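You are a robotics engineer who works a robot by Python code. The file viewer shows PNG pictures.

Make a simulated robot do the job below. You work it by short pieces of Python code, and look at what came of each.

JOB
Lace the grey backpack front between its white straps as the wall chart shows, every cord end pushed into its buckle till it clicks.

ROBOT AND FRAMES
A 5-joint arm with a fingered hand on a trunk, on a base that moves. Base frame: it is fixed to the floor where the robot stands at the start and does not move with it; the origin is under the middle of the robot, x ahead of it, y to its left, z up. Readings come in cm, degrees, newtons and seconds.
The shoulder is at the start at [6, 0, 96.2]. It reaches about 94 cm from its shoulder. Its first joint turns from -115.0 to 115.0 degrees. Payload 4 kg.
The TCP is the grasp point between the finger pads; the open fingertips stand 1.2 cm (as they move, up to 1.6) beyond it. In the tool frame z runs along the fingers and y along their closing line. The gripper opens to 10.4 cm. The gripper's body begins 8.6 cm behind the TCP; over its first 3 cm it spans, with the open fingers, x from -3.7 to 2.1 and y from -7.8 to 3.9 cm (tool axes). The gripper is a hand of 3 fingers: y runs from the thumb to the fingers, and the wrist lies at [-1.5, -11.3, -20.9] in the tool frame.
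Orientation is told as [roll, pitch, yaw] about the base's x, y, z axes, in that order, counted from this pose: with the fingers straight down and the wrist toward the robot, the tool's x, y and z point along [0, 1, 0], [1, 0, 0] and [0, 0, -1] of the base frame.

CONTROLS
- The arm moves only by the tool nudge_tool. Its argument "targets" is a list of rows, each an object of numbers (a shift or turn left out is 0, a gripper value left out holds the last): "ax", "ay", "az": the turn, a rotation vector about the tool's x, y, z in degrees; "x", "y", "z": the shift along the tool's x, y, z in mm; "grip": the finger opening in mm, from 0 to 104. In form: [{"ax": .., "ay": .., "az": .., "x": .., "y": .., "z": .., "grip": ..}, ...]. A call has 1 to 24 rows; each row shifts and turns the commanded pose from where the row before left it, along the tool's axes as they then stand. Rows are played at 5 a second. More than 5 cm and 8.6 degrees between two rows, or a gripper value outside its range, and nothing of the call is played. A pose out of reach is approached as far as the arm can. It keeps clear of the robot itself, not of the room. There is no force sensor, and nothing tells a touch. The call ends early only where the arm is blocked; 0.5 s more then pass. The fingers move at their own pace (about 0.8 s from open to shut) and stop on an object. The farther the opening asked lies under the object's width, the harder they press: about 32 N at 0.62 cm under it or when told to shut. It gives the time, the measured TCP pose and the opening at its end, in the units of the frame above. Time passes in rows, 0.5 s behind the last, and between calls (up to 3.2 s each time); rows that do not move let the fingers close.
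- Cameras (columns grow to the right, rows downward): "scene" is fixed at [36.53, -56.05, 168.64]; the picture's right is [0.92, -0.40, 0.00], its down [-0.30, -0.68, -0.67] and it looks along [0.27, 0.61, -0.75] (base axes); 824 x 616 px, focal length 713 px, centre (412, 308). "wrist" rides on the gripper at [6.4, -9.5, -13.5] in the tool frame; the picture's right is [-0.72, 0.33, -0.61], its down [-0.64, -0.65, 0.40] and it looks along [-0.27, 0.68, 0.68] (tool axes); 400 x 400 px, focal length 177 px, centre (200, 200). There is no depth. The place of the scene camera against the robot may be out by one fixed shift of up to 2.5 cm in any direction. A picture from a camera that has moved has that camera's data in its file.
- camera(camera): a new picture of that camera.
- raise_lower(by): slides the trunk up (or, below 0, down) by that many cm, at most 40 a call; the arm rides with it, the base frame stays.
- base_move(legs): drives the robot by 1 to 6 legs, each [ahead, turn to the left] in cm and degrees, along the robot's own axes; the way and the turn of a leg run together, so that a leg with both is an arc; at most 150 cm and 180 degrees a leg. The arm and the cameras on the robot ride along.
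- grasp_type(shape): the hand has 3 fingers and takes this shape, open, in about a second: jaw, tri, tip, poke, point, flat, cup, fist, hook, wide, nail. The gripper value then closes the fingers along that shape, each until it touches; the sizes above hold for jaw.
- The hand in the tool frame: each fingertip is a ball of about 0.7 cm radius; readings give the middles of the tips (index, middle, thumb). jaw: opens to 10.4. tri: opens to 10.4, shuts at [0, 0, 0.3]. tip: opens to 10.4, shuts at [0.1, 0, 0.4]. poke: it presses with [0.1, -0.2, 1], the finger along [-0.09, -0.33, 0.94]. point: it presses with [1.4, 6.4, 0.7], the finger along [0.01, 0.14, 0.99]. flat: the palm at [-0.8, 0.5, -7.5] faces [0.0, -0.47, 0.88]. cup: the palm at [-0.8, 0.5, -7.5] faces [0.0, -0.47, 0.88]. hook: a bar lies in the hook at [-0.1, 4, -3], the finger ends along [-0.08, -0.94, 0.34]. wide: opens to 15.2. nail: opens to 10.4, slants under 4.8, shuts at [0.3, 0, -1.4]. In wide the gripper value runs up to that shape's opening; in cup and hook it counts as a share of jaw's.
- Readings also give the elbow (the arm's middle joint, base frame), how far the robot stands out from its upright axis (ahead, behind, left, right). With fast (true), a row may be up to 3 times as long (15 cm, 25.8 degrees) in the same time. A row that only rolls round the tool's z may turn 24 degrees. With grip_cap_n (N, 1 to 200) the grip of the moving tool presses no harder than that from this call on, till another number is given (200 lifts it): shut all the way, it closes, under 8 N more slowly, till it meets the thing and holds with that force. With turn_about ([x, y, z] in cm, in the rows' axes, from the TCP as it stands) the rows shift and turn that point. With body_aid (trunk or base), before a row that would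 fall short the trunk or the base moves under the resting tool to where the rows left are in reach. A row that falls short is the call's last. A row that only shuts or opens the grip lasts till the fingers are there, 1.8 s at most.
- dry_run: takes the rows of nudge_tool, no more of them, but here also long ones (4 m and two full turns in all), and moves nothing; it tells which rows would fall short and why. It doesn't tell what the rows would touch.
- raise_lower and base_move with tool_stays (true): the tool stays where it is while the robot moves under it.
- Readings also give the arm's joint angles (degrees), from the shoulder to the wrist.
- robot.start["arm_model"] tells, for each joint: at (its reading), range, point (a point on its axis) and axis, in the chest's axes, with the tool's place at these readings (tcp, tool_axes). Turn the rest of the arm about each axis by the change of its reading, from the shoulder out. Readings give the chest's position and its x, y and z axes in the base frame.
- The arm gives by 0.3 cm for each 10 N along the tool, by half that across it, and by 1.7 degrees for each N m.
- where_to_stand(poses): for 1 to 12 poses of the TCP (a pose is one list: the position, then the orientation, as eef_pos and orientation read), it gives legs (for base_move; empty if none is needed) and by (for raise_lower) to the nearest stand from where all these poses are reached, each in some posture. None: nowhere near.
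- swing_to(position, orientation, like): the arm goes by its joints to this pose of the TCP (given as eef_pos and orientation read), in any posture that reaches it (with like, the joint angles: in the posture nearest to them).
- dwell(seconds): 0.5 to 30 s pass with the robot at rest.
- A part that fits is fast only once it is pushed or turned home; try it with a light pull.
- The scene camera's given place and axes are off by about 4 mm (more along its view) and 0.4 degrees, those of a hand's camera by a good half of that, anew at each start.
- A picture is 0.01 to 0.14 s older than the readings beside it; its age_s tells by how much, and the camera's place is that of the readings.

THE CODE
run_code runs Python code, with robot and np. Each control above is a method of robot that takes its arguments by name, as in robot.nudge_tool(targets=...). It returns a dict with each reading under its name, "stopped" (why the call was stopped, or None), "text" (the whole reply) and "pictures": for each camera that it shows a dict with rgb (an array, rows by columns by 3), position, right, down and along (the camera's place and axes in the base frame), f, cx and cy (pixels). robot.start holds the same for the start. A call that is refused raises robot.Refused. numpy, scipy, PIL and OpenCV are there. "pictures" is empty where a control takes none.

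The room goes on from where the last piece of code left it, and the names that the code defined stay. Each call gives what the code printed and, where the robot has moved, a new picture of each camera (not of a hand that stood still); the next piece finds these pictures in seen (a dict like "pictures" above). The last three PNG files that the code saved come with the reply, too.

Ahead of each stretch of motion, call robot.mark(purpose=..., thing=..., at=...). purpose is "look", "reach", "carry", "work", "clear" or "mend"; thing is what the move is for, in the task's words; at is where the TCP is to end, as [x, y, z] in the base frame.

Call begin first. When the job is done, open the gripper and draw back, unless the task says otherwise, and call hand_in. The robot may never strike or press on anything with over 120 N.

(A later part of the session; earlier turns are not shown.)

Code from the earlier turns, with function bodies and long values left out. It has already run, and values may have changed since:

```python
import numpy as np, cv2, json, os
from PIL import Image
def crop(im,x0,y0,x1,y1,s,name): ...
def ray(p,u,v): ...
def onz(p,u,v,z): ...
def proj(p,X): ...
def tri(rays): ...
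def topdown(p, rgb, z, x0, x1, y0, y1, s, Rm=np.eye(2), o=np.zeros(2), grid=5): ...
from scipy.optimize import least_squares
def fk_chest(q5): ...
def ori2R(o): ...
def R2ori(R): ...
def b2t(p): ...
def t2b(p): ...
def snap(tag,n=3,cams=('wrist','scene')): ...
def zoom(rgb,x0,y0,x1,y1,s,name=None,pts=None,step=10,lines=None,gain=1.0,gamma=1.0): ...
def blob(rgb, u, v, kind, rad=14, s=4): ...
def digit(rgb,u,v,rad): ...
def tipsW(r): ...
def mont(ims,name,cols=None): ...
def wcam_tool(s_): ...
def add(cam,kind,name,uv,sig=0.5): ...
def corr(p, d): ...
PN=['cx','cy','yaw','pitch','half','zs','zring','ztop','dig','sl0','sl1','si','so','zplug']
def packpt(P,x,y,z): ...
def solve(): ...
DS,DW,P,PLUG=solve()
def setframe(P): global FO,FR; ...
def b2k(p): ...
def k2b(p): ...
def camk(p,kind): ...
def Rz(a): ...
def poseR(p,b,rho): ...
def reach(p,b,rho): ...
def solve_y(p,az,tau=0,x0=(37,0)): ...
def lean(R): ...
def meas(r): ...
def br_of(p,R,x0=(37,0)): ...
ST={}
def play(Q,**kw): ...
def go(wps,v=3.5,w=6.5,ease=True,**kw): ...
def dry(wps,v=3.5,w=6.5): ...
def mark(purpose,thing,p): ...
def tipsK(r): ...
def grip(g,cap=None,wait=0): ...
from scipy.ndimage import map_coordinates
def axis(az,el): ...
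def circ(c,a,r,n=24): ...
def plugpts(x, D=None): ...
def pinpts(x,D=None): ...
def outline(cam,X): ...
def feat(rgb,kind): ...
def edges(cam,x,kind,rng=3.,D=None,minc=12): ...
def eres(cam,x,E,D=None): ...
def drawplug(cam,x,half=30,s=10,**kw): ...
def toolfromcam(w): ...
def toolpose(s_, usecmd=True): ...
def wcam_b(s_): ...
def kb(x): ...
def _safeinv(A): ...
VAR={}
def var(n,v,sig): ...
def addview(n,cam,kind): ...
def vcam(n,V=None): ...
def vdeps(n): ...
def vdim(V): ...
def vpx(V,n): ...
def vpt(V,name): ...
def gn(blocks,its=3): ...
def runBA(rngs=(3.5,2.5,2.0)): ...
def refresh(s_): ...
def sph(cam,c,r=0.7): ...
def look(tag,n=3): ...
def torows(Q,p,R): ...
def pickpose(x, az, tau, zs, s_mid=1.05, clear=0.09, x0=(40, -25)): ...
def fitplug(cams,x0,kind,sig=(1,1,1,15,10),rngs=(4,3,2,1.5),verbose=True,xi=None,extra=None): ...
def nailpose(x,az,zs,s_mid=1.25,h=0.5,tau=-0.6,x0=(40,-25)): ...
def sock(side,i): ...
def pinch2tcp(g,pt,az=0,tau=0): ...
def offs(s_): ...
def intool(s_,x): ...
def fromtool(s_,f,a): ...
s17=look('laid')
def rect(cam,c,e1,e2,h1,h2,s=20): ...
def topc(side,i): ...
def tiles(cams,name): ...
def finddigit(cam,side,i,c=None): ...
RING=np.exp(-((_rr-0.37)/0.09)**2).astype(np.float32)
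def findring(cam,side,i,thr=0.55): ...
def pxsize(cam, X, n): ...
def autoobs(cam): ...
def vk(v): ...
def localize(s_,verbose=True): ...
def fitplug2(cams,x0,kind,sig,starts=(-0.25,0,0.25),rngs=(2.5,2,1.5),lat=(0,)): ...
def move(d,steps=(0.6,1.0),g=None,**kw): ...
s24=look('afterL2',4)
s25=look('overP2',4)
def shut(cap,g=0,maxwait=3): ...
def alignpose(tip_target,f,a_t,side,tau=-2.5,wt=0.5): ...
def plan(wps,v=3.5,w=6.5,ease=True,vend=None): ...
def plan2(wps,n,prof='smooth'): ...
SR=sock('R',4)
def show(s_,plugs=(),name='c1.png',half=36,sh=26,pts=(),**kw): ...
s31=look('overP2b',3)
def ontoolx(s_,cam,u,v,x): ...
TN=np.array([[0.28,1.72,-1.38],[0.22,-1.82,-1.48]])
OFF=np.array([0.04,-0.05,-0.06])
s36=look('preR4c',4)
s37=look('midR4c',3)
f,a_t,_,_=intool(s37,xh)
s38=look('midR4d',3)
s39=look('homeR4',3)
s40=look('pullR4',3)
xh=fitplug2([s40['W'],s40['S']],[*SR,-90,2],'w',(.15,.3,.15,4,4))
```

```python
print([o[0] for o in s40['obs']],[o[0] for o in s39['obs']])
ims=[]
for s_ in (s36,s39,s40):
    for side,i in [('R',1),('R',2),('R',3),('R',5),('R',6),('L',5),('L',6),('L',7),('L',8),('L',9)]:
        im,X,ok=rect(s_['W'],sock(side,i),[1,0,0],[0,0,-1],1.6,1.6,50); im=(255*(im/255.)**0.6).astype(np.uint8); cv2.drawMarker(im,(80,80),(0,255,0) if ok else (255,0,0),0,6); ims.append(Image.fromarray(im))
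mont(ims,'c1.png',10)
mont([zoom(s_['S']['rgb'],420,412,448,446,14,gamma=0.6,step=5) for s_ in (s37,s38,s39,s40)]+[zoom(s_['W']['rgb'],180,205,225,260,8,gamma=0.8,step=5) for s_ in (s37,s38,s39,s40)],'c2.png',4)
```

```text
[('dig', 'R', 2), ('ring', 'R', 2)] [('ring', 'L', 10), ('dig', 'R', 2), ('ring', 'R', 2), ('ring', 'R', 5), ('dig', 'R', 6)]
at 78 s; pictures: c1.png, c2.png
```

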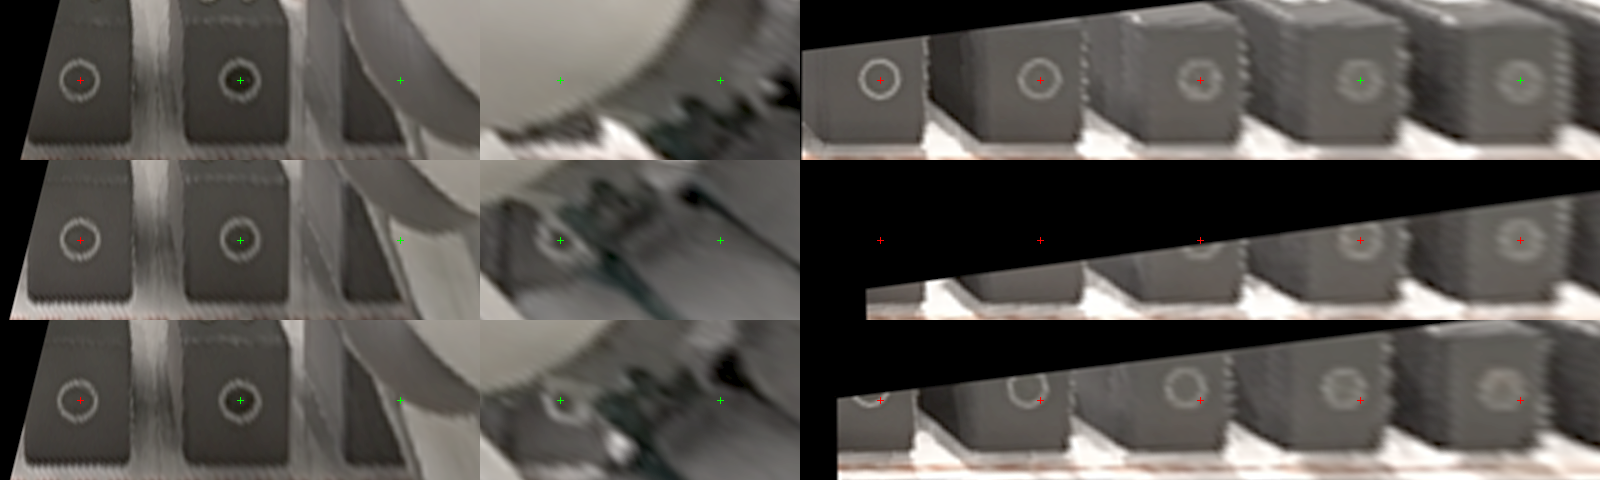

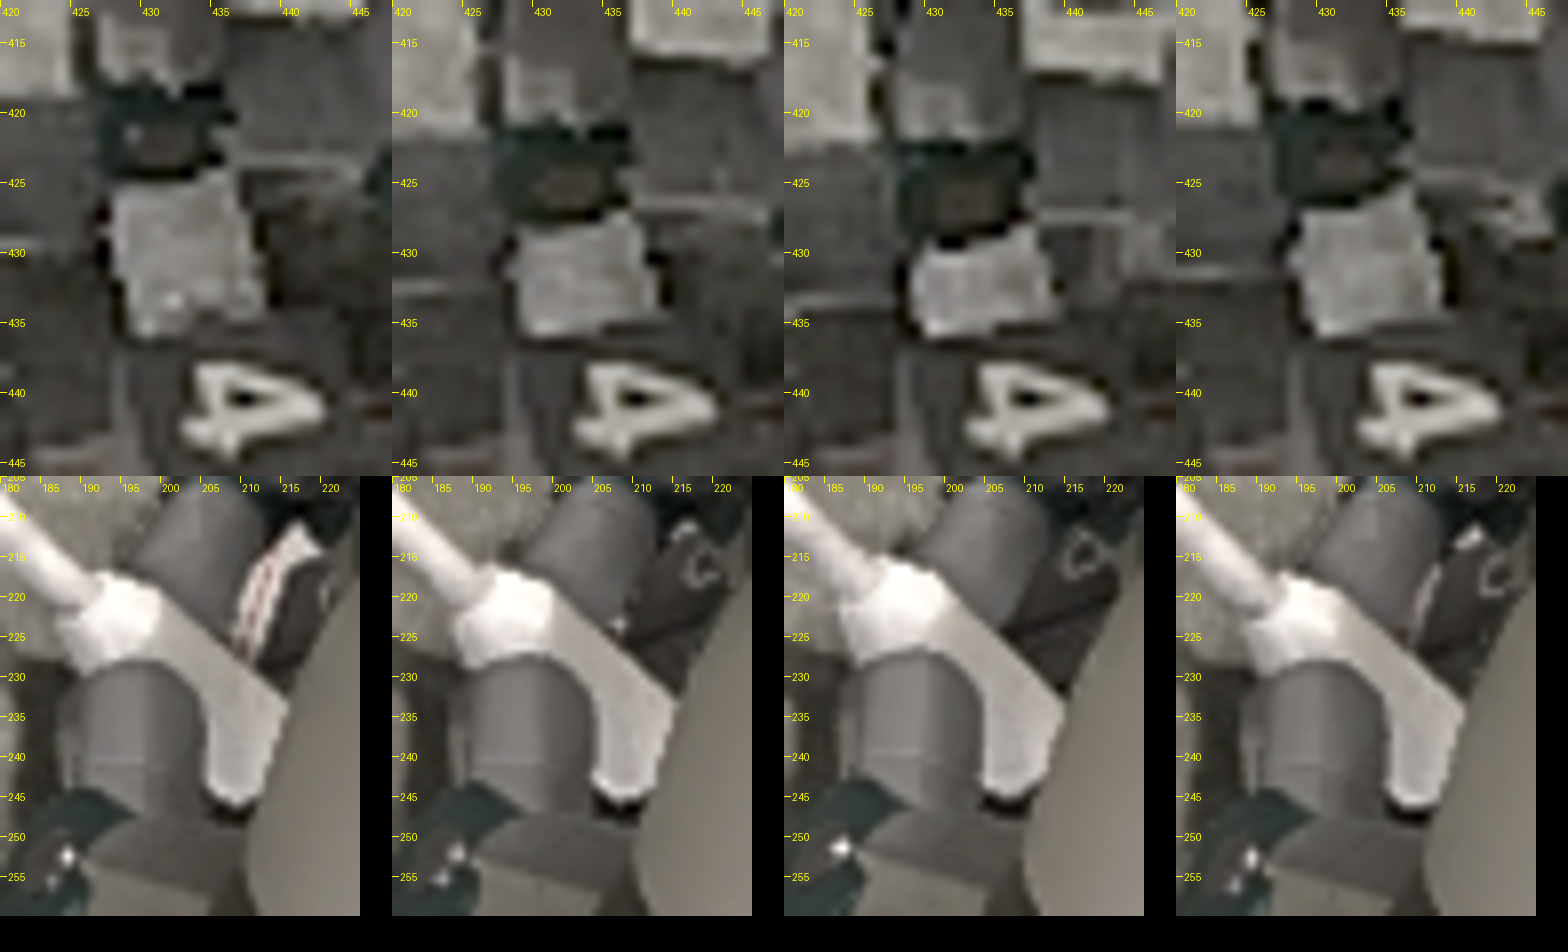

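```python
for s_ in (s36,s37,s38,s39,s40): print(s_['tag'],offs(s_).ravel())
def findring(cam,side,i,thr=0.55):
    for h in (0.95,0.75):
        im,X,ok=rect(cam,sock(side,i),[1,0,0],[0,0,-1],h,h,40)
        if ok: break
    if not ok: return None
    g=im.astype(np.float32).mean(2)
    if np.median(g)>95: return None
    m=cv2.matchTemplate(g,RING,cv2.TM_CCOEFF_NORMED); k=np.unravel_index(np.argmax(m),m.shape)
    if m[k]<thr or min(k)==0 or max(k)==m.shape[0]-1: return None
    return proj(cam,(X[k[0]+23,k[1]+23]+X[k[0]+24,k[1]+24])/2)
def strapedges(cam,rng=3.0):
    Pk=dict(zip(PN,VAR['P'])); G=cam['rgb'].astype(np.float32).mean(2); out=[]
    segs=[]
    for sg in (1,-1):
        segs+=[((Pk['sl0'],sg*Pk['si']),(Pk['sl1'],sg*Pk['si']),(0,-sg),40),((Pk['sl0'],sg*Pk['so']),(Pk['sl1'],sg*Pk['so']),(0,sg),24),((Pk['sl0'],sg*Pk['si']),(Pk['sl0'],sg*Pk['so']),(-1,0),6),((Pk['sl1'],sg*Pk['si']),(Pk['sl1'],sg*Pk['so']),(1,0),4)]
    for a,b,nrm,n in segs:
        for t in (np.arange(n)+.5)/n:
            xy=np.array(a)*(1-t)+np.array(b)*t; d=(np.array(b)-a)/np.linalg.norm(np.array(b)-a)
            X,X2,X3=[b2k(packpt(Pk,*q,Pk['zs'])) for q in (xy,xy+0.1*d,xy+0.1*np.array(nrm))]
            if (X-cam['position'])@cam['along']<3: continue
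            u,u2,u3=proj(cam,np.array([X,X2,X3])); e=(u2-u)/np.linalg.norm(u2-u); nn=np.array([e[1],-e[0]]); nn*=np.sign(nn@(u3-u))
            if abs(nn@(u3-u))<0.45: continue
            ss=np.arange(-rng-1,rng+1.01,0.125); pp=u+ss[:,None]*nn
            if pp.min()<2 or pp.max()>398: continue
            f=np.mean([map_coordinates(G,[pp[:,1]-.5+k*e[1],pp[:,0]-.5+k*e[0]],order=1) for k in (-1,0,1)],0); g=f[:-8]-f[8:]
            ok=np.where((g[1:-1]>=g[:-2])&(g[1:-1]>g[2:])&(g[1:-1]>28))[0]+1
            if len(ok)==0: continue
            m=ok[-1]; outside=f[min(m+14,len(f)-1)]
            if not 70<outside<185 or f[m]<150: continue
            w=np.clip(g-0.6*g[m],0,None)*(np.abs(np.arange(len(g))-m)<8); out.append((*X,*(u+nn*(w*(ss[:-8]+.5)).sum()/w.sum()),*nn))
    return np.array(out).reshape(-1,7)
def localize(s_,verbose=True):
    refresh(s_)
    base=s_['wb']; d=np.zeros(6)
    def mk(d):
        c=corr(base,VAR['DW']+d); return dict(c,position=b2k(c['position']),right=c['right']@FR,down=c['down']@FR,along=c['along']@FR)
    c0=mk(d); rb=lambda r:np.sign(r)*np.sqrt(np.log1p(r*r))
    for it in range(3):
        c=mk(d); L=autoobs(c); E=strapedges(c,3.0 if it==0 else 1.5)
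        X=np.array([b2k(vpt(VAR,o[0])) for o in L]).reshape(-1,3); U=np.array([o[1:3] for o in L]).reshape(-1,2)
        def res(d):
            c=mk(d); k=1.5 if it==0 else 0.35
            return np.r_[rb((proj(c,X)-U).ravel()/k),0.4*rb((((proj(c,E[:,:3])-E[:,3:5])*E[:,5:7]).sum(1)-SB)/k),d/np.array([.1]*3+[.25]*3)*0.7]
        d=least_squares(res,d,x_scale=0.1).x
    c=mk(d); A0=np.array([c0['right'],c0['down'],c0['along']]).T; A1=np.array([c['right'],c['down'],c['along']]).T; dR=A1@A0.T
    p0=s_['p']; s_['p']=c['position']+dR@(p0-c0['position']); s_['R']=dR@s_['R']; s_['W']=c; s_['T']=s_['p']+np.array(s_['r']['fingertips'])@s_['R'].T; s_['obs']=L
    er=((proj(c,E[:,:3])-E[:,3:5])*E[:,5:7]).sum(1)
    if verbose: print('loc',len(L),len(E),'shift',s_['p']-p0,'true-cmd',s_['p']-s_['cmd'][0],'res',np.round(np.median(np.abs(proj(c,X)-U)),2) if L else None,'edge',np.round(np.median(er),2) if len(E) else None)
SB=0.0
for s_ in (s17,s24,s25,s31): localize(s_)
for s_,y0 in ((s36,1.0),(s37,0.7),(s38,0.12),(s39,0.05),(s40,0.2)):
    localize(s_); xh=fitplug2([s_['W'],s_['S']],[*(SR+[0,y0,0]),-90,1],'w',(.15,.3,.15,3,3)); print('   cmd y',s_['cmd'][0][1],'face-socket',xh[:3]-SR,'centre',xh[1]-SR[1])
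```

```text
preR4c [ 0.111 -0.047 -0.096  0.152 -0.128 -0.01   0.076  0.014 -0.031]
midR4c [ 0.148 -0.087 -0.145  0.148  0.079 -0.15   0.1    0.065 -0.071]
midR4d [-0.042 -0.029 -0.085  0.158 -0.042  0.03   0.113  0.007 -0.008]
homeR4 [ 0.068  0.14  -0.04   0.144  0.222 -0.03   0.109  0.141 -0.018]
pullR4 [ 0.067 -0.092  0.009  0.014 -0.272 -0.07   0.112  0.02  -0.067]
loc 12 89 shift [-0.029 -0.034 -0.017] true-cmd [ 0.023 -0.093 -0.092] res 0.03 edge -0.16
loc 20 84 shift [ 0.01  -0.025 -0.071] true-cmd [ 0.077 -0.052 -0.126] res 0.05 edge -0.12
loc 14 27 shift [-0.014 -0.045 -0.035] true-cmd [ 0.053 -0.068 -0.095] res 0.05 edge 0.01
loc 13 37 shift [-0.024 -0.029 -0.028] true-cmd [ 0.028 -0.049 -0.027] res 0.04 edge -0.06
loc 6 33 shift [-0.036 -0.075 -0.059] true-cmd [ 0.04  -0.113 -0.089] res 0.02 edge 0.01
plug [ -4.872 -10.018  83.29  -91.799   1.338] score 59.1
   cmd y -8.260790572376688 face-socket [-0.042  0.982 -0.004] centre 0.9816554794250063
loc 5 30 shift [-0.064  0.003 -0.034] true-cmd [ 0.024  0.013 -0.116] res 0.04 edge -0.06
plug [ -4.816 -10.279  83.299 -88.328   2.436] score 56.9
   cmd y -8.910790572376689 face-socket [0.013 0.72  0.005] centre 0.7200142073386022
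loc 5 36 shift [-0.044  0.025 -0.1  ] true-cmd [ 0.004  0.01  -0.114] res 0.02 edge -0.03
plug [ -4.825 -10.9    83.328 -89.696   2.769] score 50.1
   cmd y -9.46079057237669 face-socket [0.005 0.099 0.034] centre 0.09877834119822104
loc 6 38 shift [-0.059  0.032 -0.031] true-cmd [ 0.048  0.202 -0.061] res 0.02 edge -0.03
plug [ -4.799 -10.9    83.344 -88.598  -0.241] score 53.7
   cmd y -9.910790572376689 face-socket [0.03  0.099 0.05 ] centre 0.09888958091906908
loc 7 32 shift [-0.035 -0.244 -0.046] true-cmd [ 0.005 -0.325 -0.073] res 0.05 edge 0.03
plug [ -4.804 -10.766  83.323 -89.738   2.207] score 51.6
   cmd y -8.860790572376688 face-socket [0.025 0.234 0.029] centre 0.23355000279125804
at 78 s; pictures: none, as the robot has not moved
```

```python
mark('clear','white cord end, right buckle 4',[-6,-4,88])
p=ST['p'].copy(); b,rho=ST['b'],ST['rho']
r=play([[p[0],p[1]-0.5,p[2],b,rho,0]]); r=grip(25)
x=vpx(VAR,'W3n'); xW3=np.r_[b2k(x[:3]),x[3]-P['yaw'],0]
xW3=fitplug2([s24['S']],xW3,'w',(.3,.3,.02,5,.5)); ZP=float(VAR['zplug'][0])
def tablepose(x,az,s_mid=1.45,dz=0.0,zax=None,tau=-1.2):
    g=np.array(x[:3])-axis(x[3],x[4])*s_mid; g[2]=(ZP if zax is None else zax)-0.08+dz; p=g.copy()
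    for i in range(3):
        b,rho=solve_y(p,az,tau,(40,-10)); R=poseR(p,b,rho); p=g-R@TN.mean(0)-OFF*[1,1,0]
    print('pose',p,'b,rho',round(b,1),round(rho,1),'lean',round(lean(R),1),'reach',round(reach(p,b,rho),1),'misalign',round((x[3]-90-az+90)%180-90,1))
    return np.r_[p,b,rho]
aW=tablepose(xW3,76)
p=ST['p'].copy()
mark('reach','white cord',aW)
wps=[[p[0],p[1]+0.3,p[2]+2.2,b,rho,25],[p[0]-1.5,p[1]+4,88,b,rho,25],[-13,22,89,(b+aW[3])/2,aW[4]*0.7,25],[aW[0],aW[1]-1,84.5,aW[3],aW[4],25],[*aW[:2],aW[2]+2.2,aW[3],aW[4],25]]
Q=plan(wps,v=3.8); print(len(Q)); r=play(Q)
s41=look('overW3',3)
xW3=fitplug2([s41['W'],s41['S'],s24['S']],xW3,'w',(.3,.3,.1,5,.5)); show(s41,[xW3],half=45)
SV=s41['S']; Image.fromarray(topdown(SV,SV['rgb'],82.2,-19,19,-16,16,26,grid=2)).save('top.png')
xs=fitplug2([SV],[*SR,-90,0],'w',(.1,.4,.02,3,1)); print('R4 face-socket',xs[:3]-SR)
```

```text
t 78.3 cmd [-4.748 -9.361 82.05 ] err [ 0.183  0.2   -0.19 ] rot err [-0.168 -0.09  -0.069] gap 0.56 [[0.41, 1.0, -1.32], [-0.9, -0.31, -5.94], [0.29, -1.07, -1.59]]
t 79.6 cmd [-4.748 -9.361 82.05 ] err [ 0.103 -0.071 -0.15 ] rot err [-0.156 -0.094  0.031] gap 2.59 [[0.21, 2.01, -1.39], [-0.88, -0.44, -4.82], [0.19, -2.05, -1.52]]
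plug [-19.136  33.915  80.764 187.492   0.   ] score 0.0
pose [-16.816  33.999  79.572] b,rho 47.3 -43.0 lean -30.0 reach 37.4 misalign 21.5
17
t 83.6 cmd [-16.816  33.999  81.772] err [ 0.067 -0.114 -0.162] rot err [ 0.162 -0.163  0.08 ] gap 2.58 [[0.21, 2.01, -1.39], [-0.88, -0.41, -4.74], [0.19, -2.05, -1.52]]
plug [-19.225  33.929  80.754 187.967  -0.085] score 66.4
plug [ -4.826 -10.9    83.294 -89.886  -0.051] score 33.9
R4 face-socket [0.003 0.099 0.   ]
at 84 s; pictures: scene, wrist, c1.png, top.png
```

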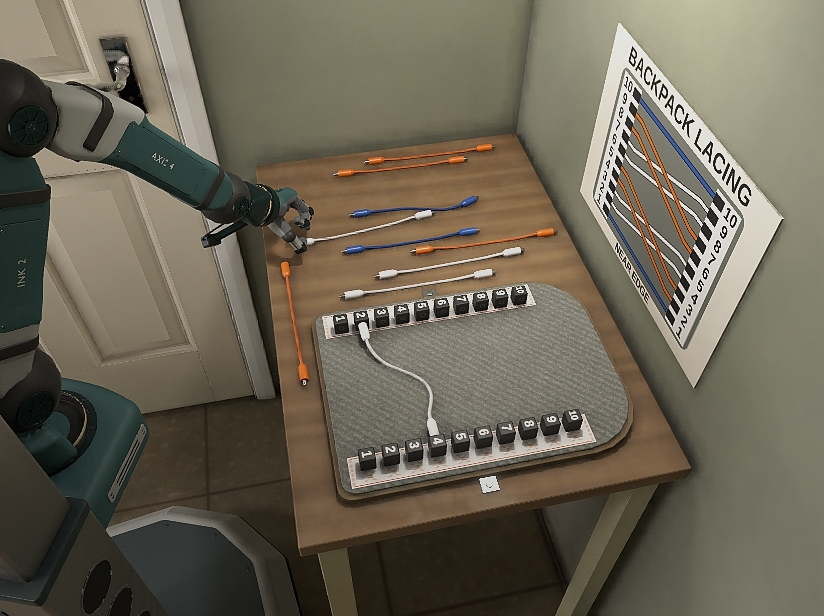

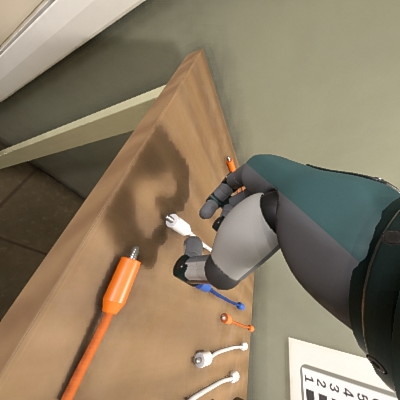

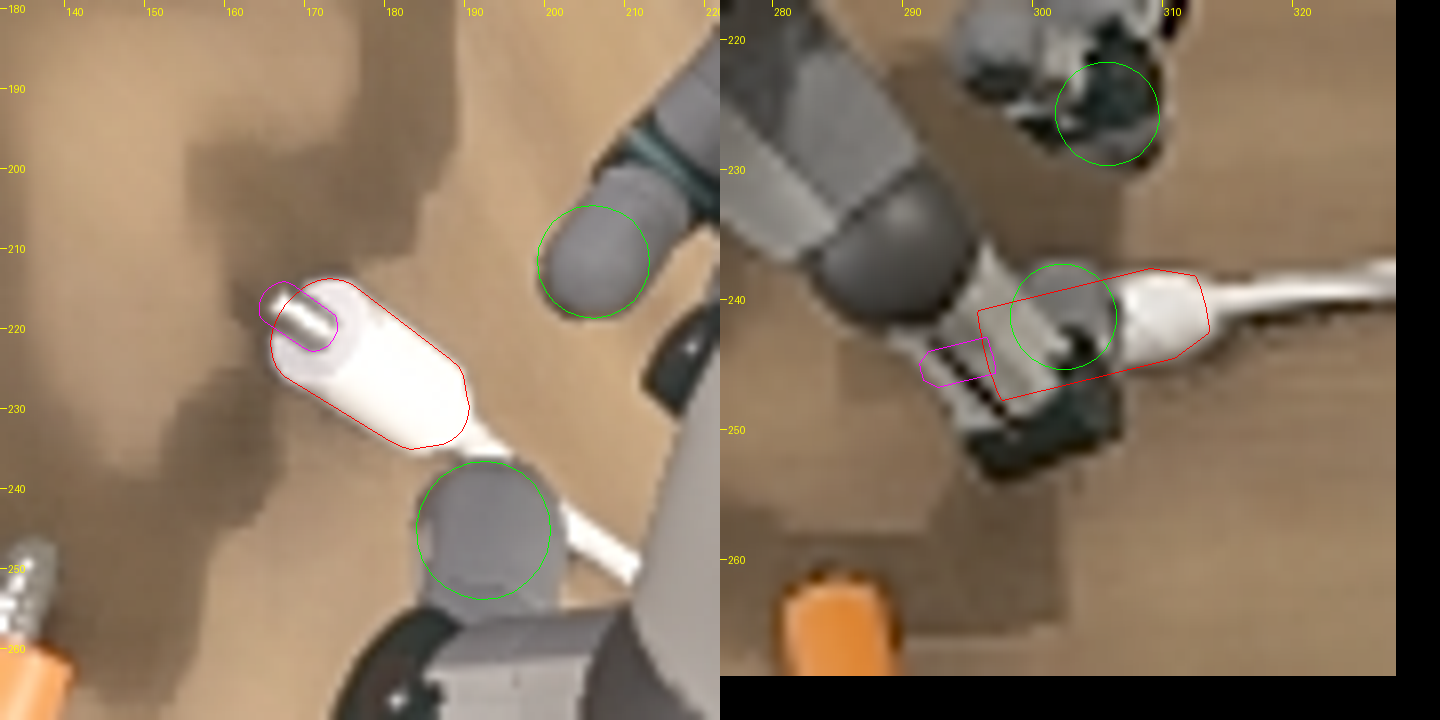

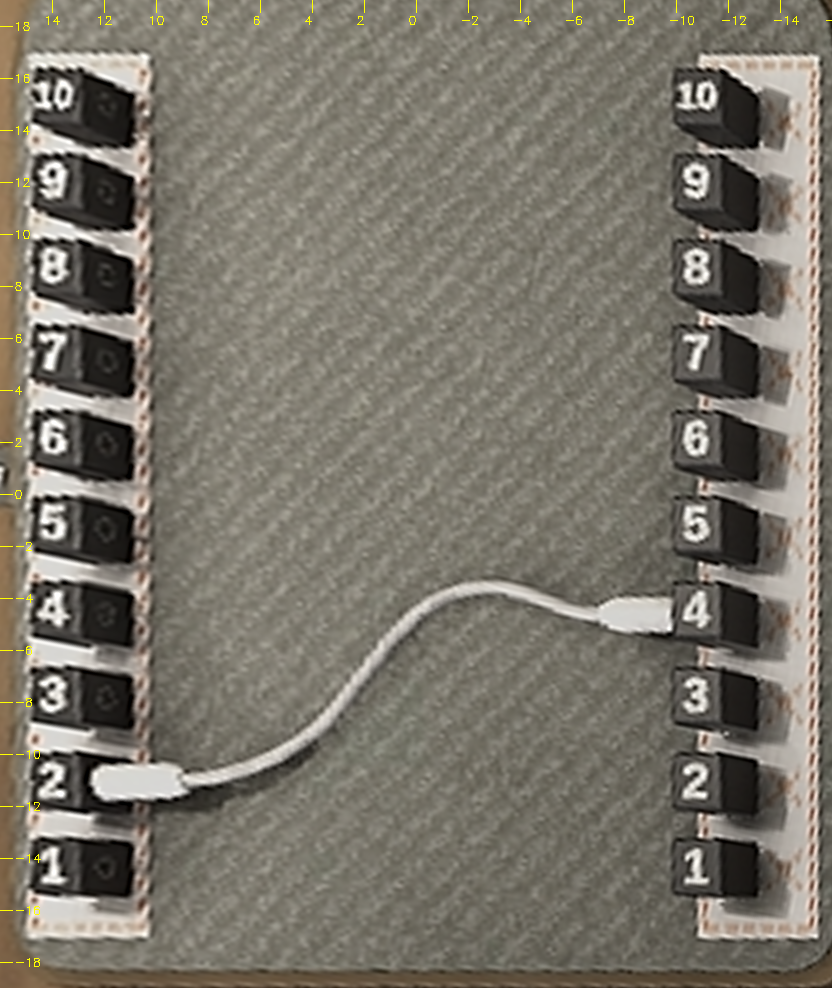

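```python
def nailgrab(a,g0=25,cap=6,lift=(0.04,0.08,0.13,0.25,0.7,1.4)):
    dz=ST['p'][2]-a[2]; q0=np.r_[ST['p'],ST['b'],ST['rho']]
    ks=[0.62,0.25,0.07,0] if dz>1.6 else [0.45,0.12,0]
    Q=[[*(a[:2]+(q0[:2]-a[:2])*k*k),a[2]+dz*k,*(a[3:5]+(q0[3:]-a[3:5])*k*k),g0] for k in ks]
    Q+=[[*a[:5],0]]*4
    Q+=[[a[0],a[1],a[2]+z,a[3],a[4],0] for z in lift]
    return play(Q,grip_cap_n=cap)
def held(r):
    T=np.array(r['fingertips']); d=np.linalg.norm(T[0]-T[2]); print('tips apart',round(d,2)); return 1.85<d<2.75
aW=tablepose(xW3,76)
r=nailgrab(aW); held(r)
s42=look('gotW3',3)
PT=(np.array(r['fingertips'])[0]+np.array(r['fingertips'])[2])/2
at0=np.array([np.cos(np.radians(30)),0,-np.sin(np.radians(30))])
xh=fitplug2([s42['W'],s42['S']],fromtool(s42,PT+[0,0,0.15]+1.45*at0,at0),'w',(.25,.25,.2,8,8),lat=(-.2,0,.2)); print(intool(s42,xh)); show(s42,[xh])
```

```text
pose [-16.909  34.026  79.57 ] b,rho 47.2 -42.8 lean -29.9 reach 37.4 misalign 22.0
t 87.0 cmd [-16.909  34.026  80.97 ] err [ 0.103 -0.111 -0.02 ] rot err [ 0.062 -0.064 -0.092] gap 0.81 [[0.41, 0.74, -1.33], [-0.93, -0.24, -5.54], [0.18, -1.74, -1.48]]
tips apart 2.5
plug [-19.223  33.841  81.991 168.231  -1.191] score 66.7
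(array([ 1.43 , -0.685, -2.052]), array([ 0.875, -0.039, -0.482]), np.float64(-28.810569349418472), np.float64(-2.549528180213059))
at 87 s; pictures: scene, wrist, c1.png
```

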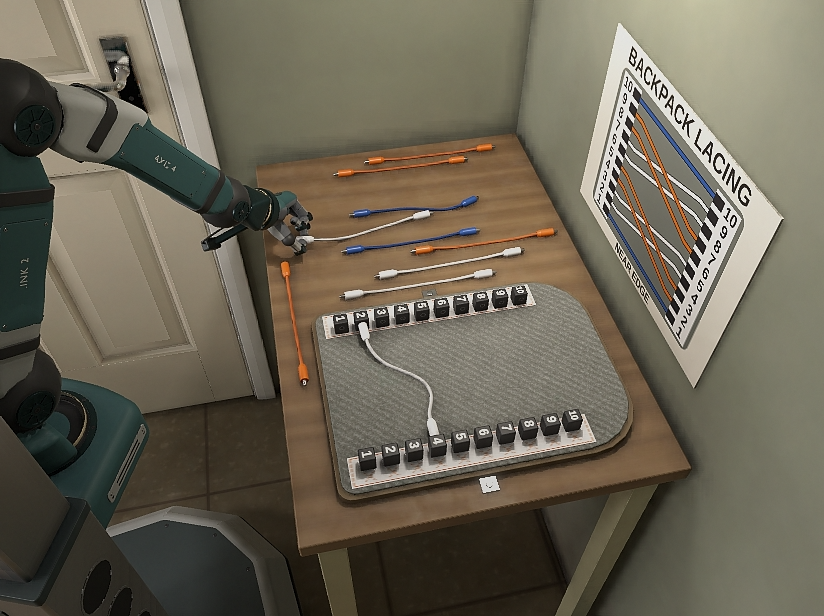

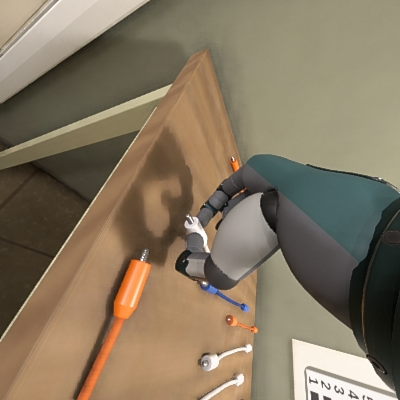

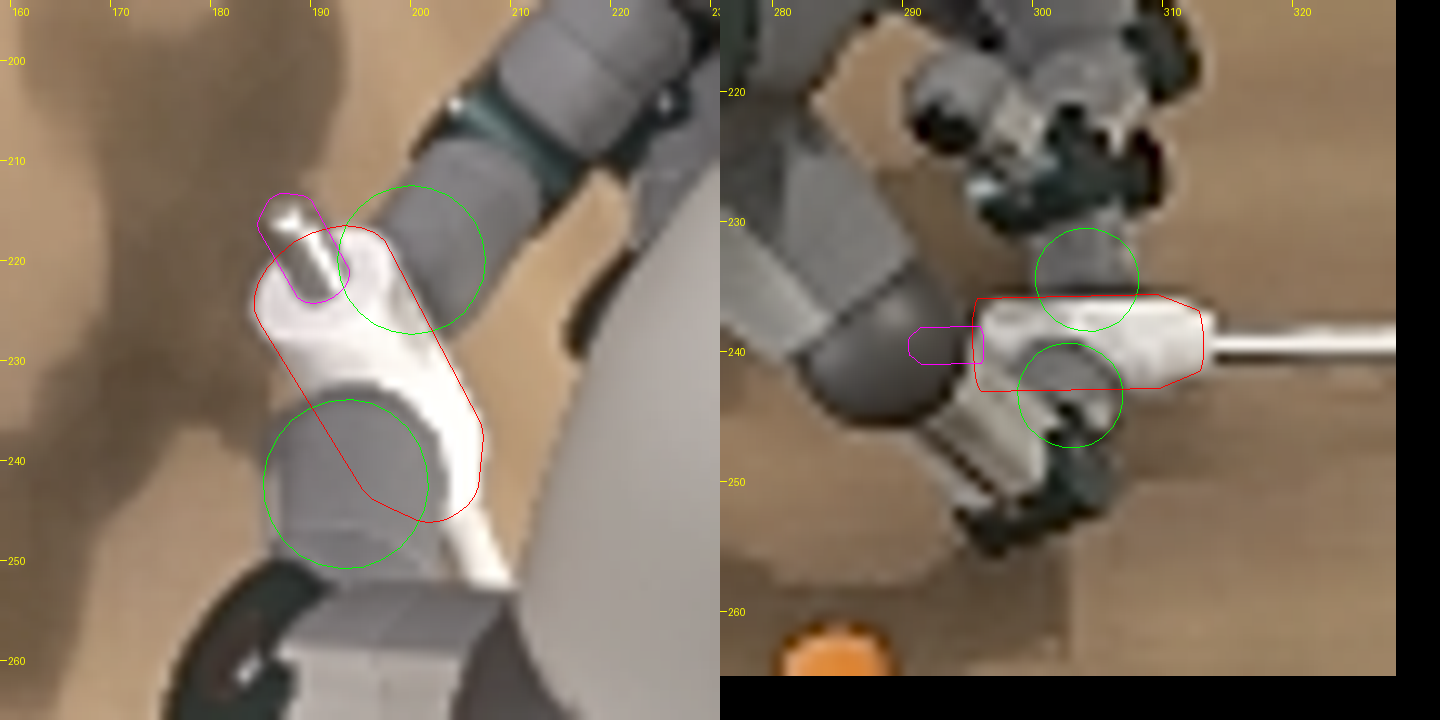

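```python
def carry(far,land,PT,n=26,extra=()):
    p=ST['p'].copy(); b,rho=ST['b'],ST['rho']; a=pinch2tcp([land[0],land[1],108.0],PT)
    top=np.array([far[0]-2.5,far[1]-0.5,105.0]); m=p+(top-p)*[0.45,0.45,0.5]
    wps=[[*m,b,rho,0],[*top,b-2,rho*0.85,0]]+[list(e) for e in extra]+[[top[0]*0.7+a[0]*0.3,top[1]*0.7+a[1]*0.3,108.3,b*0.5+a[3]*0.5,rho*0.55+a[4]*0.45,0],[a[0],a[1]+6,107.6,a[3],a[4]*0.9+rho*0.1,0],a+[0]]
    Q=plan2(wps,n,'cos'); print('rows',len(Q),'max reach',round(max(reach(q[:3],q[3],q[4]) for q in Q),1)); return Q
def lay(G,PT,n=18):
    return plan2([pinch2tcp(g,PT)+[0] for g in G],n,'cos')
PT=np.array([0.3,-0.5,-1.42])
mark('carry','white cord',[-4.6,7.3,81])
Q=carry((6.7,37.3),(3.5,-5.3),PT)
print(robot.dry_run(targets=torows(Q[:24],ST['p'],ST['R'])[0])['text'])
r=play(Q)
if held(r):
    r=play(lay([(3.5,-5.3,105.4),(3.5,-0.8,101.0),(4.8,3.0,97.0),(2.5,6.2,92.8),(-2.0,6.9,88.0),(-4.6,7.3,84.6)],PT))
s43=look('laid2',3); localize(s43)
SV=s43['S']; Image.fromarray(topdown(SV,SV['rgb'],82.2,-19,19,-16,16,26,grid=2)).save('top.png')
f,a_t,_,_=intool(s42,xh)
xh=fitplug2([s43['W'],s43['S']],fromtool(s43,f,a_t),'w',(.2,.2,.2,6,8)); print(intool(s43,xh)); show(s43,[xh])
```

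```text
rows 26 max reach 63.5
every row is in reach
fingertips at the last pose, as now bent (base frame): [[71.7, -4.8, 108.0], [70.6, -5.5, 112.3], [69.3, -4.5, 108.3]]
t 93.3 cmd [  4.     -5.708 106.607] err [ 0.071 -0.212  0.063] rot err [0.104 0.114 0.043] gap 0.8 [[0.41, 0.74, -1.33], [-0.82, -0.31, -5.42], [0.18, -1.74, -1.48]]
tips apart 2.5
t 97.4 cmd [-4.1   7.12 83.16] err [ 0.235 -0.029 -0.15 ] rot err [ 0.104 -0.321 -0.041] gap 0.8 [[0.41, 0.74, -1.33], [-0.82, -0.31, -5.42], [0.18, -1.74, -1.48]]
loc 13 66 shift [-0.065 -0.006 -0.005] true-cmd [ 0.117 -0.083 -0.131] res 0.04 edge -0.06
plug [-4.712  8.271 85.175 95.309 33.621] score 53.4
(array([ 1.402, -0.732, -2.039]), array([ 0.871, -0.077, -0.486]), np.float64(-29.07875659227931), np.float64(-5.025980356433689))
at 98 s; pictures: scene, wrist, top.png, c1.png
```

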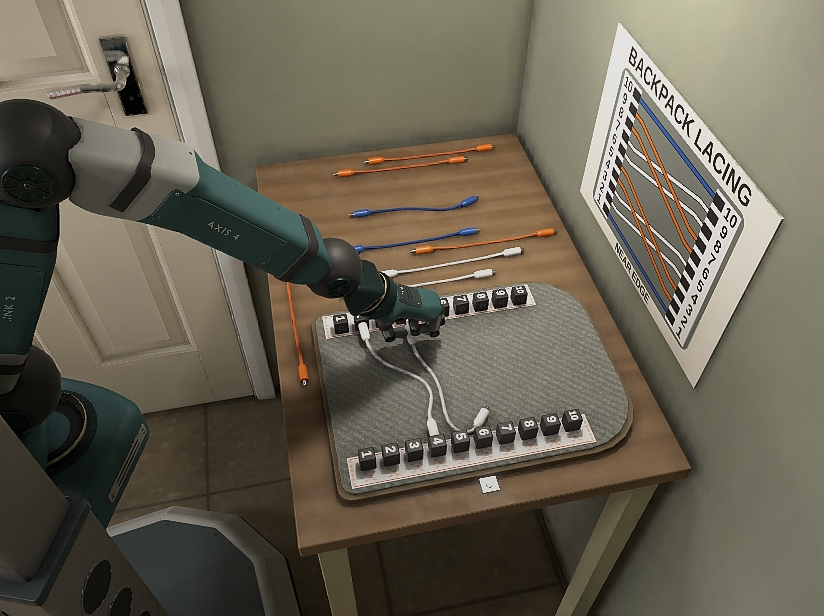

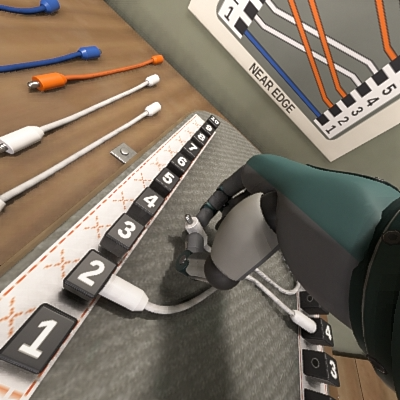

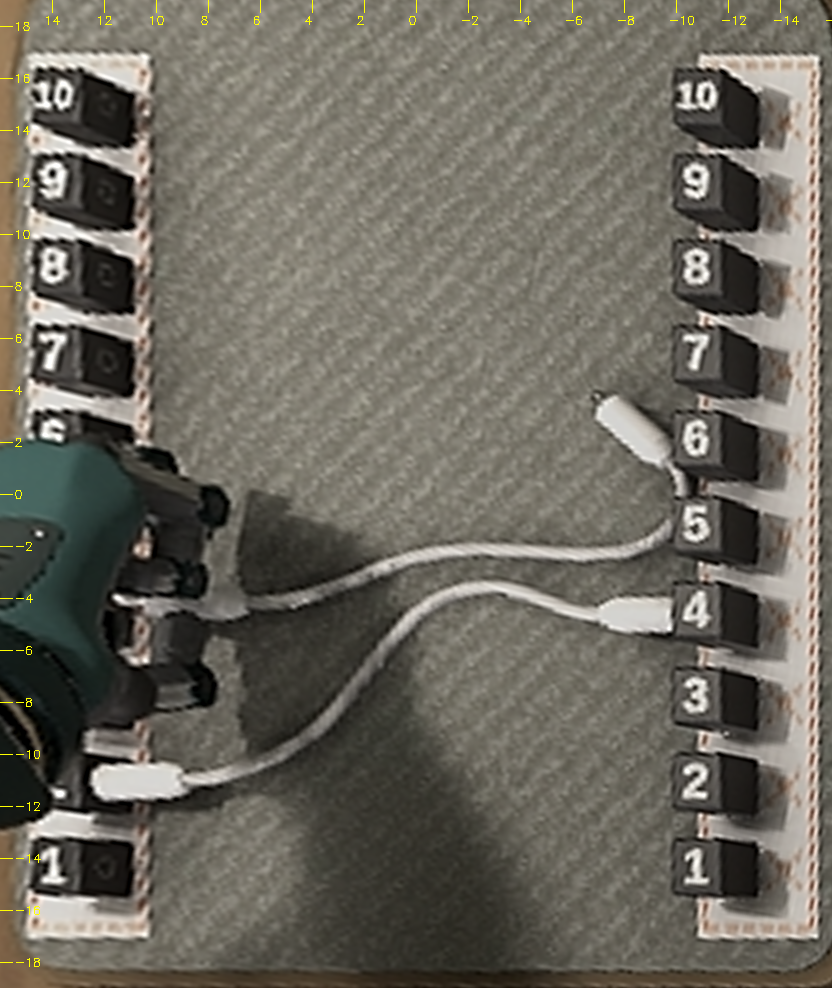

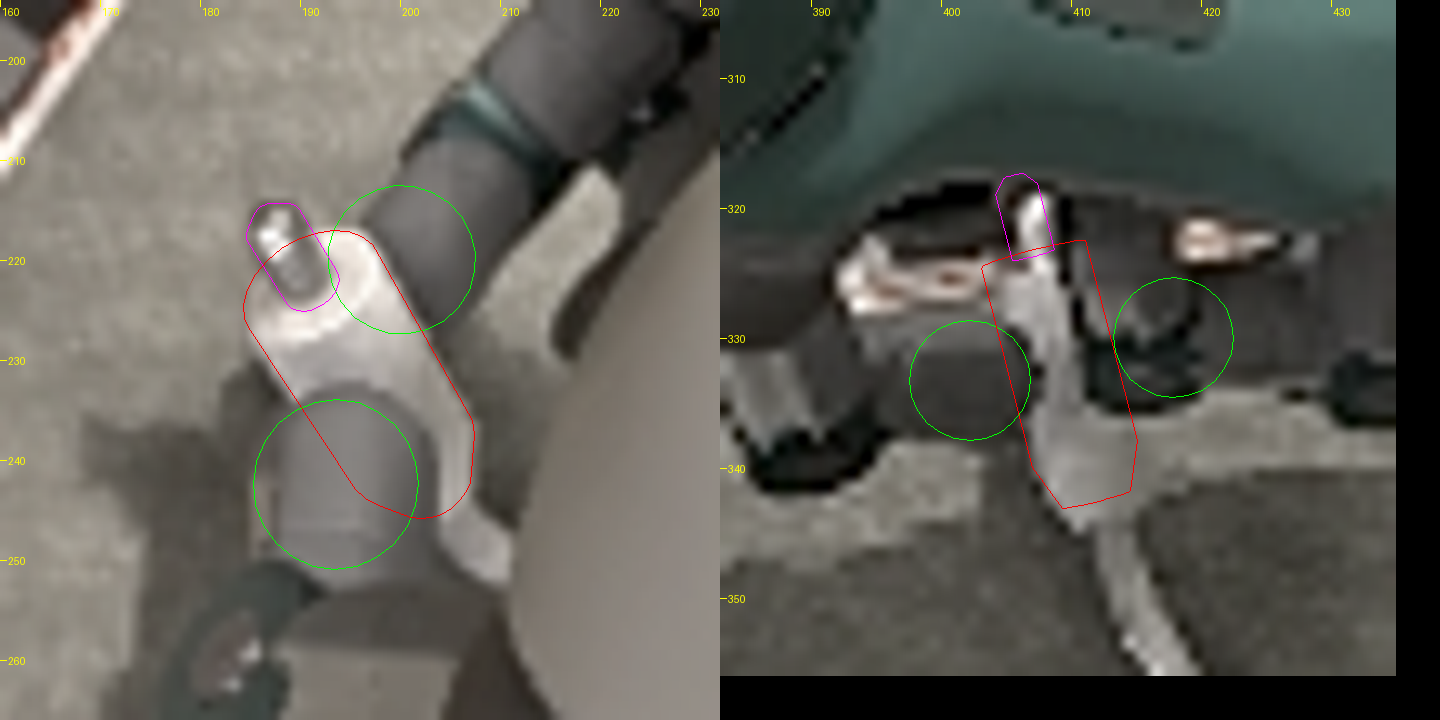

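```python
mark('mend','white cord',[6,9,91])
r=play(lay([(0,8.2,87.5),(6,9,92.5)],PT,9))
s44=look('drag',2)
SV=s44['S']; Image.fromarray(topdown(SV,SV['rgb'],82.2,-19,19,-16,16,26,grid=2)).save('top.png')
```

```text
t 99.9 cmd [ 6.5    8.829 91.059] err [ 0.177 -0.099 -0.069] rot err [ 0.004 -0.063 -0.049] gap 0.8 [[0.42, 0.62, -1.37], [-0.82, -0.31, -5.42], [0.18, -1.74, -1.48]]
at 101 s; pictures: scene, wrist, top.png
```

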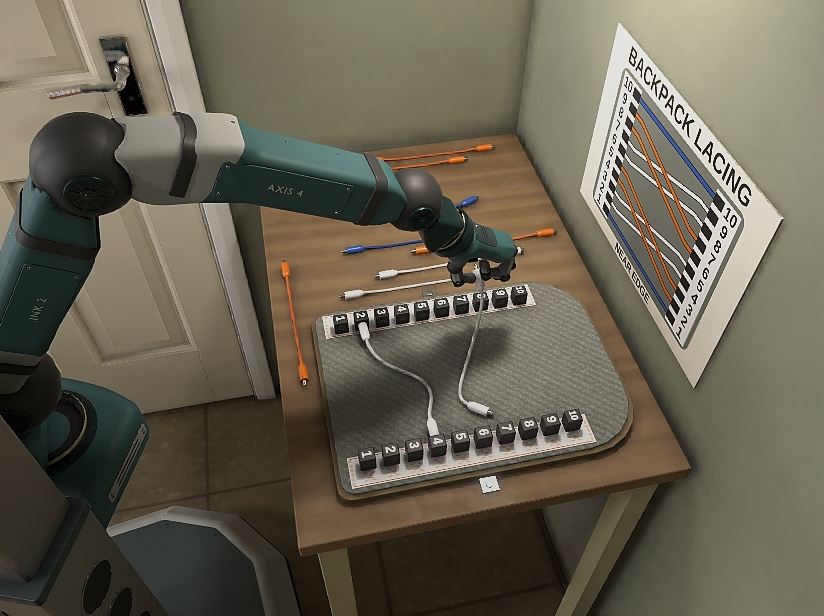

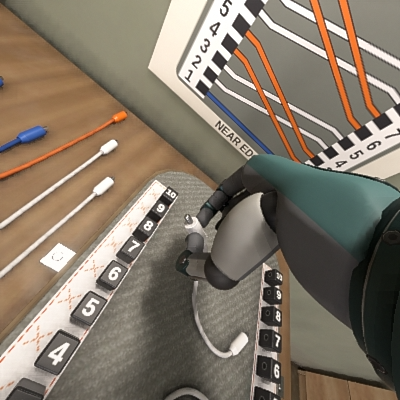

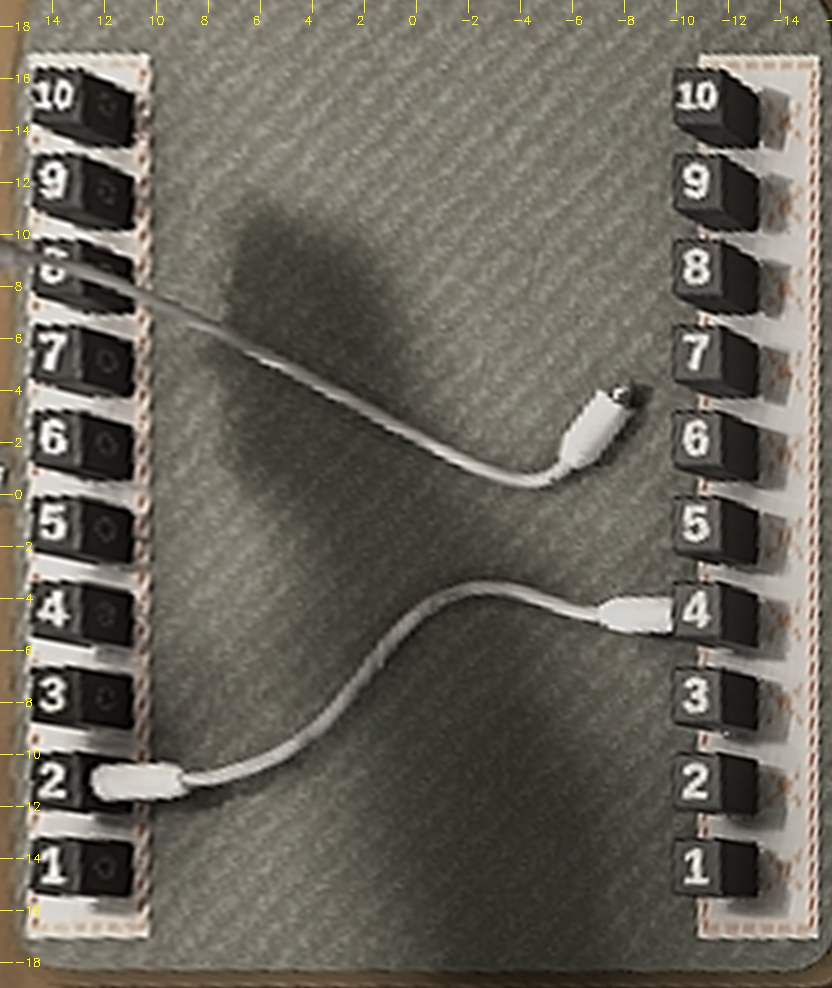

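```python
r=play(lay([(13,7.4,92.5)],PT,7))
s45=look('drag2',2)
SV=s45['S']; Image.fromarray(topdown(SV,SV['rgb'],82.2,-19,19,-16,16,26,grid=2)).save('top.png')
```

```text
t 102.5 cmd [13.5    7.193 91.064] err [ 0.154 -0.043 -0.124] rot err [-0.216  0.089  0.238] gap 0.81 [[0.37, 0.7, -1.3], [-0.82, -0.31, -5.42], [0.26, -1.71, -1.48]]
at 103 s; pictures: scene, wrist, top.png
```

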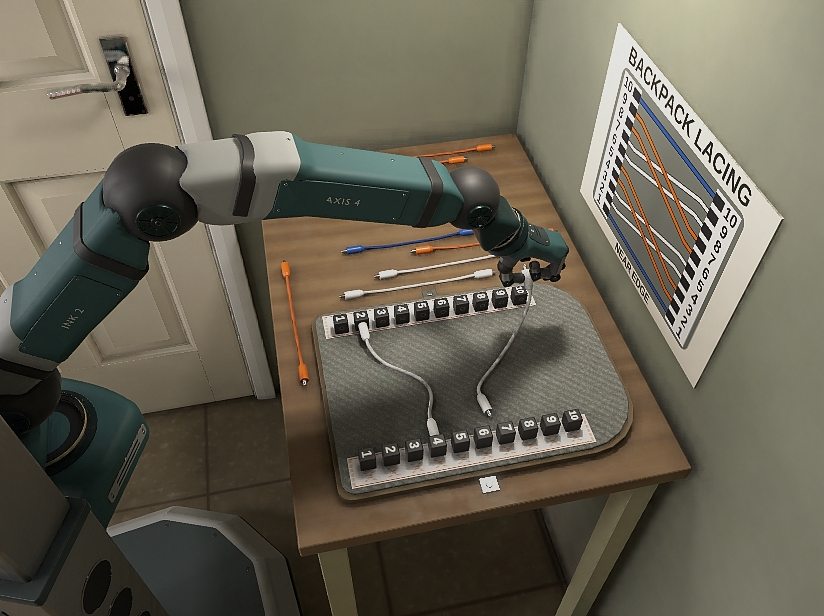

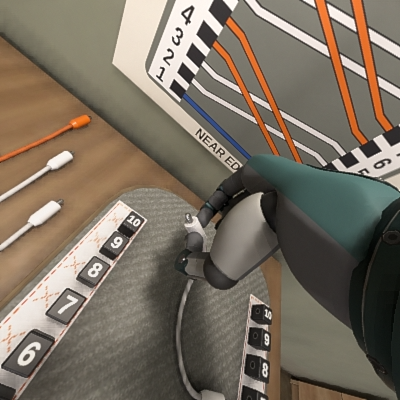

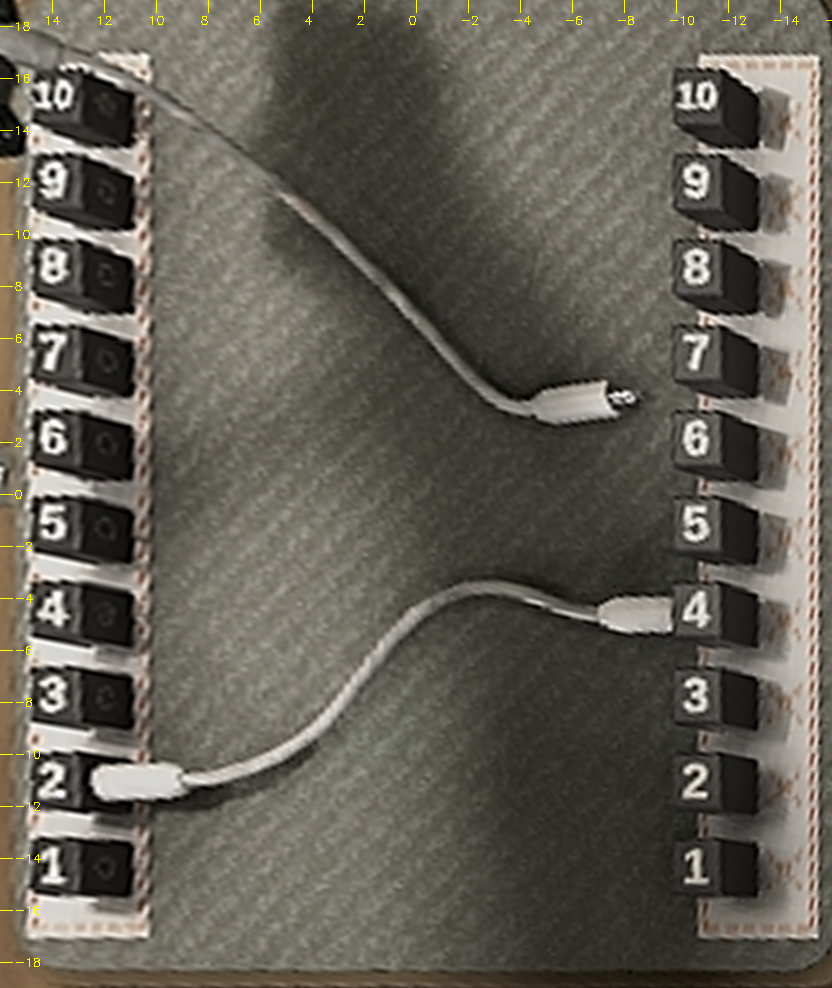

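```python
def touchQ(xy,PT,az=0,cap=None):
    a=pinch2tcp([xy[0],xy[1],82.42],PT,az=az,tau=-1.2)
    return [[a[0],a[1],a[2]+dz,a[3],a[4],0] for dz in (1.2,0.7,0.35,0.12,0.0)]
def level(xy,PT,kind,pre=(),az=0,s0=1.35):
    r=play(list(pre)+touchQ(xy,PT,az),grip_cap_n=4)
    r=move([0,0,0.1],steps=(0,0,0.5,1.0),grip_cap_n=18)
    s_=look('level',4); localize(s_); T=s_['T']; g=(T[0]+T[2])/2; print('tips',T[0],T[2])
    x=fitplug2([s_['W'],s_['S']],[g[0]-0.08,g[1]+s0,82.39,92+az,0],kind,(.25,.3,0.04,5,2),lat=(-.2,0,.2)); print(intool(s_,x)); show(s_,[x])
    return s_,x
mark('carry','white cord',[-4.6,7.3,81])
s46,xh=level((-4.6,7.4),PT,'w',pre=lay([(5,8.2,88.5),(-2.0,7.8,85.6),(-4.6,7.4,84.3)],PT,10))
SV=s46['S']; Image.fromarray(topdown(SV,SV['rgb'],82.2,-19,19,-16,16,26,grid=2)).save('top.png')
```

```text
t 106.6 cmd [-4.07   7.226 80.99 ] err [ 0.203 -0.125  0.08 ] rot err [ 0.104 -0.134 -0.04 ] gap 0.71 [[0.4, 0.59, -1.5], [-0.82, -0.31, -5.42], [0.17, -1.69, -1.62]]
t 107.9 cmd [-4.07   7.226 81.09 ] err [ 0.203 -0.125  0.01 ] rot err [ 0.104 -0.134 -0.04 ] gap 0.23 [[0.45, 0.56, -1.33], [-0.92, -0.17, -5.78], [0.27, -1.27, -1.67]]
loc 10 64 shift [-0.03 -0.04 -0.08] true-cmd [ 0.062 -0.072 -0.084] res 0.04 edge -0.1
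tips [-3.473  7.489 82.38 ] [-5.309  7.279 82.669]
plug [-4.379  8.589 82.372 92.78   1.185] score 58.2
(array([ 1.547, -0.344, -1.245]), array([ 0.997, -0.047,  0.064]), np.float64(3.66608234525909), np.float64(-2.7079154872023135))
at 108 s; pictures: scene, wrist, c1.png, top.png
```

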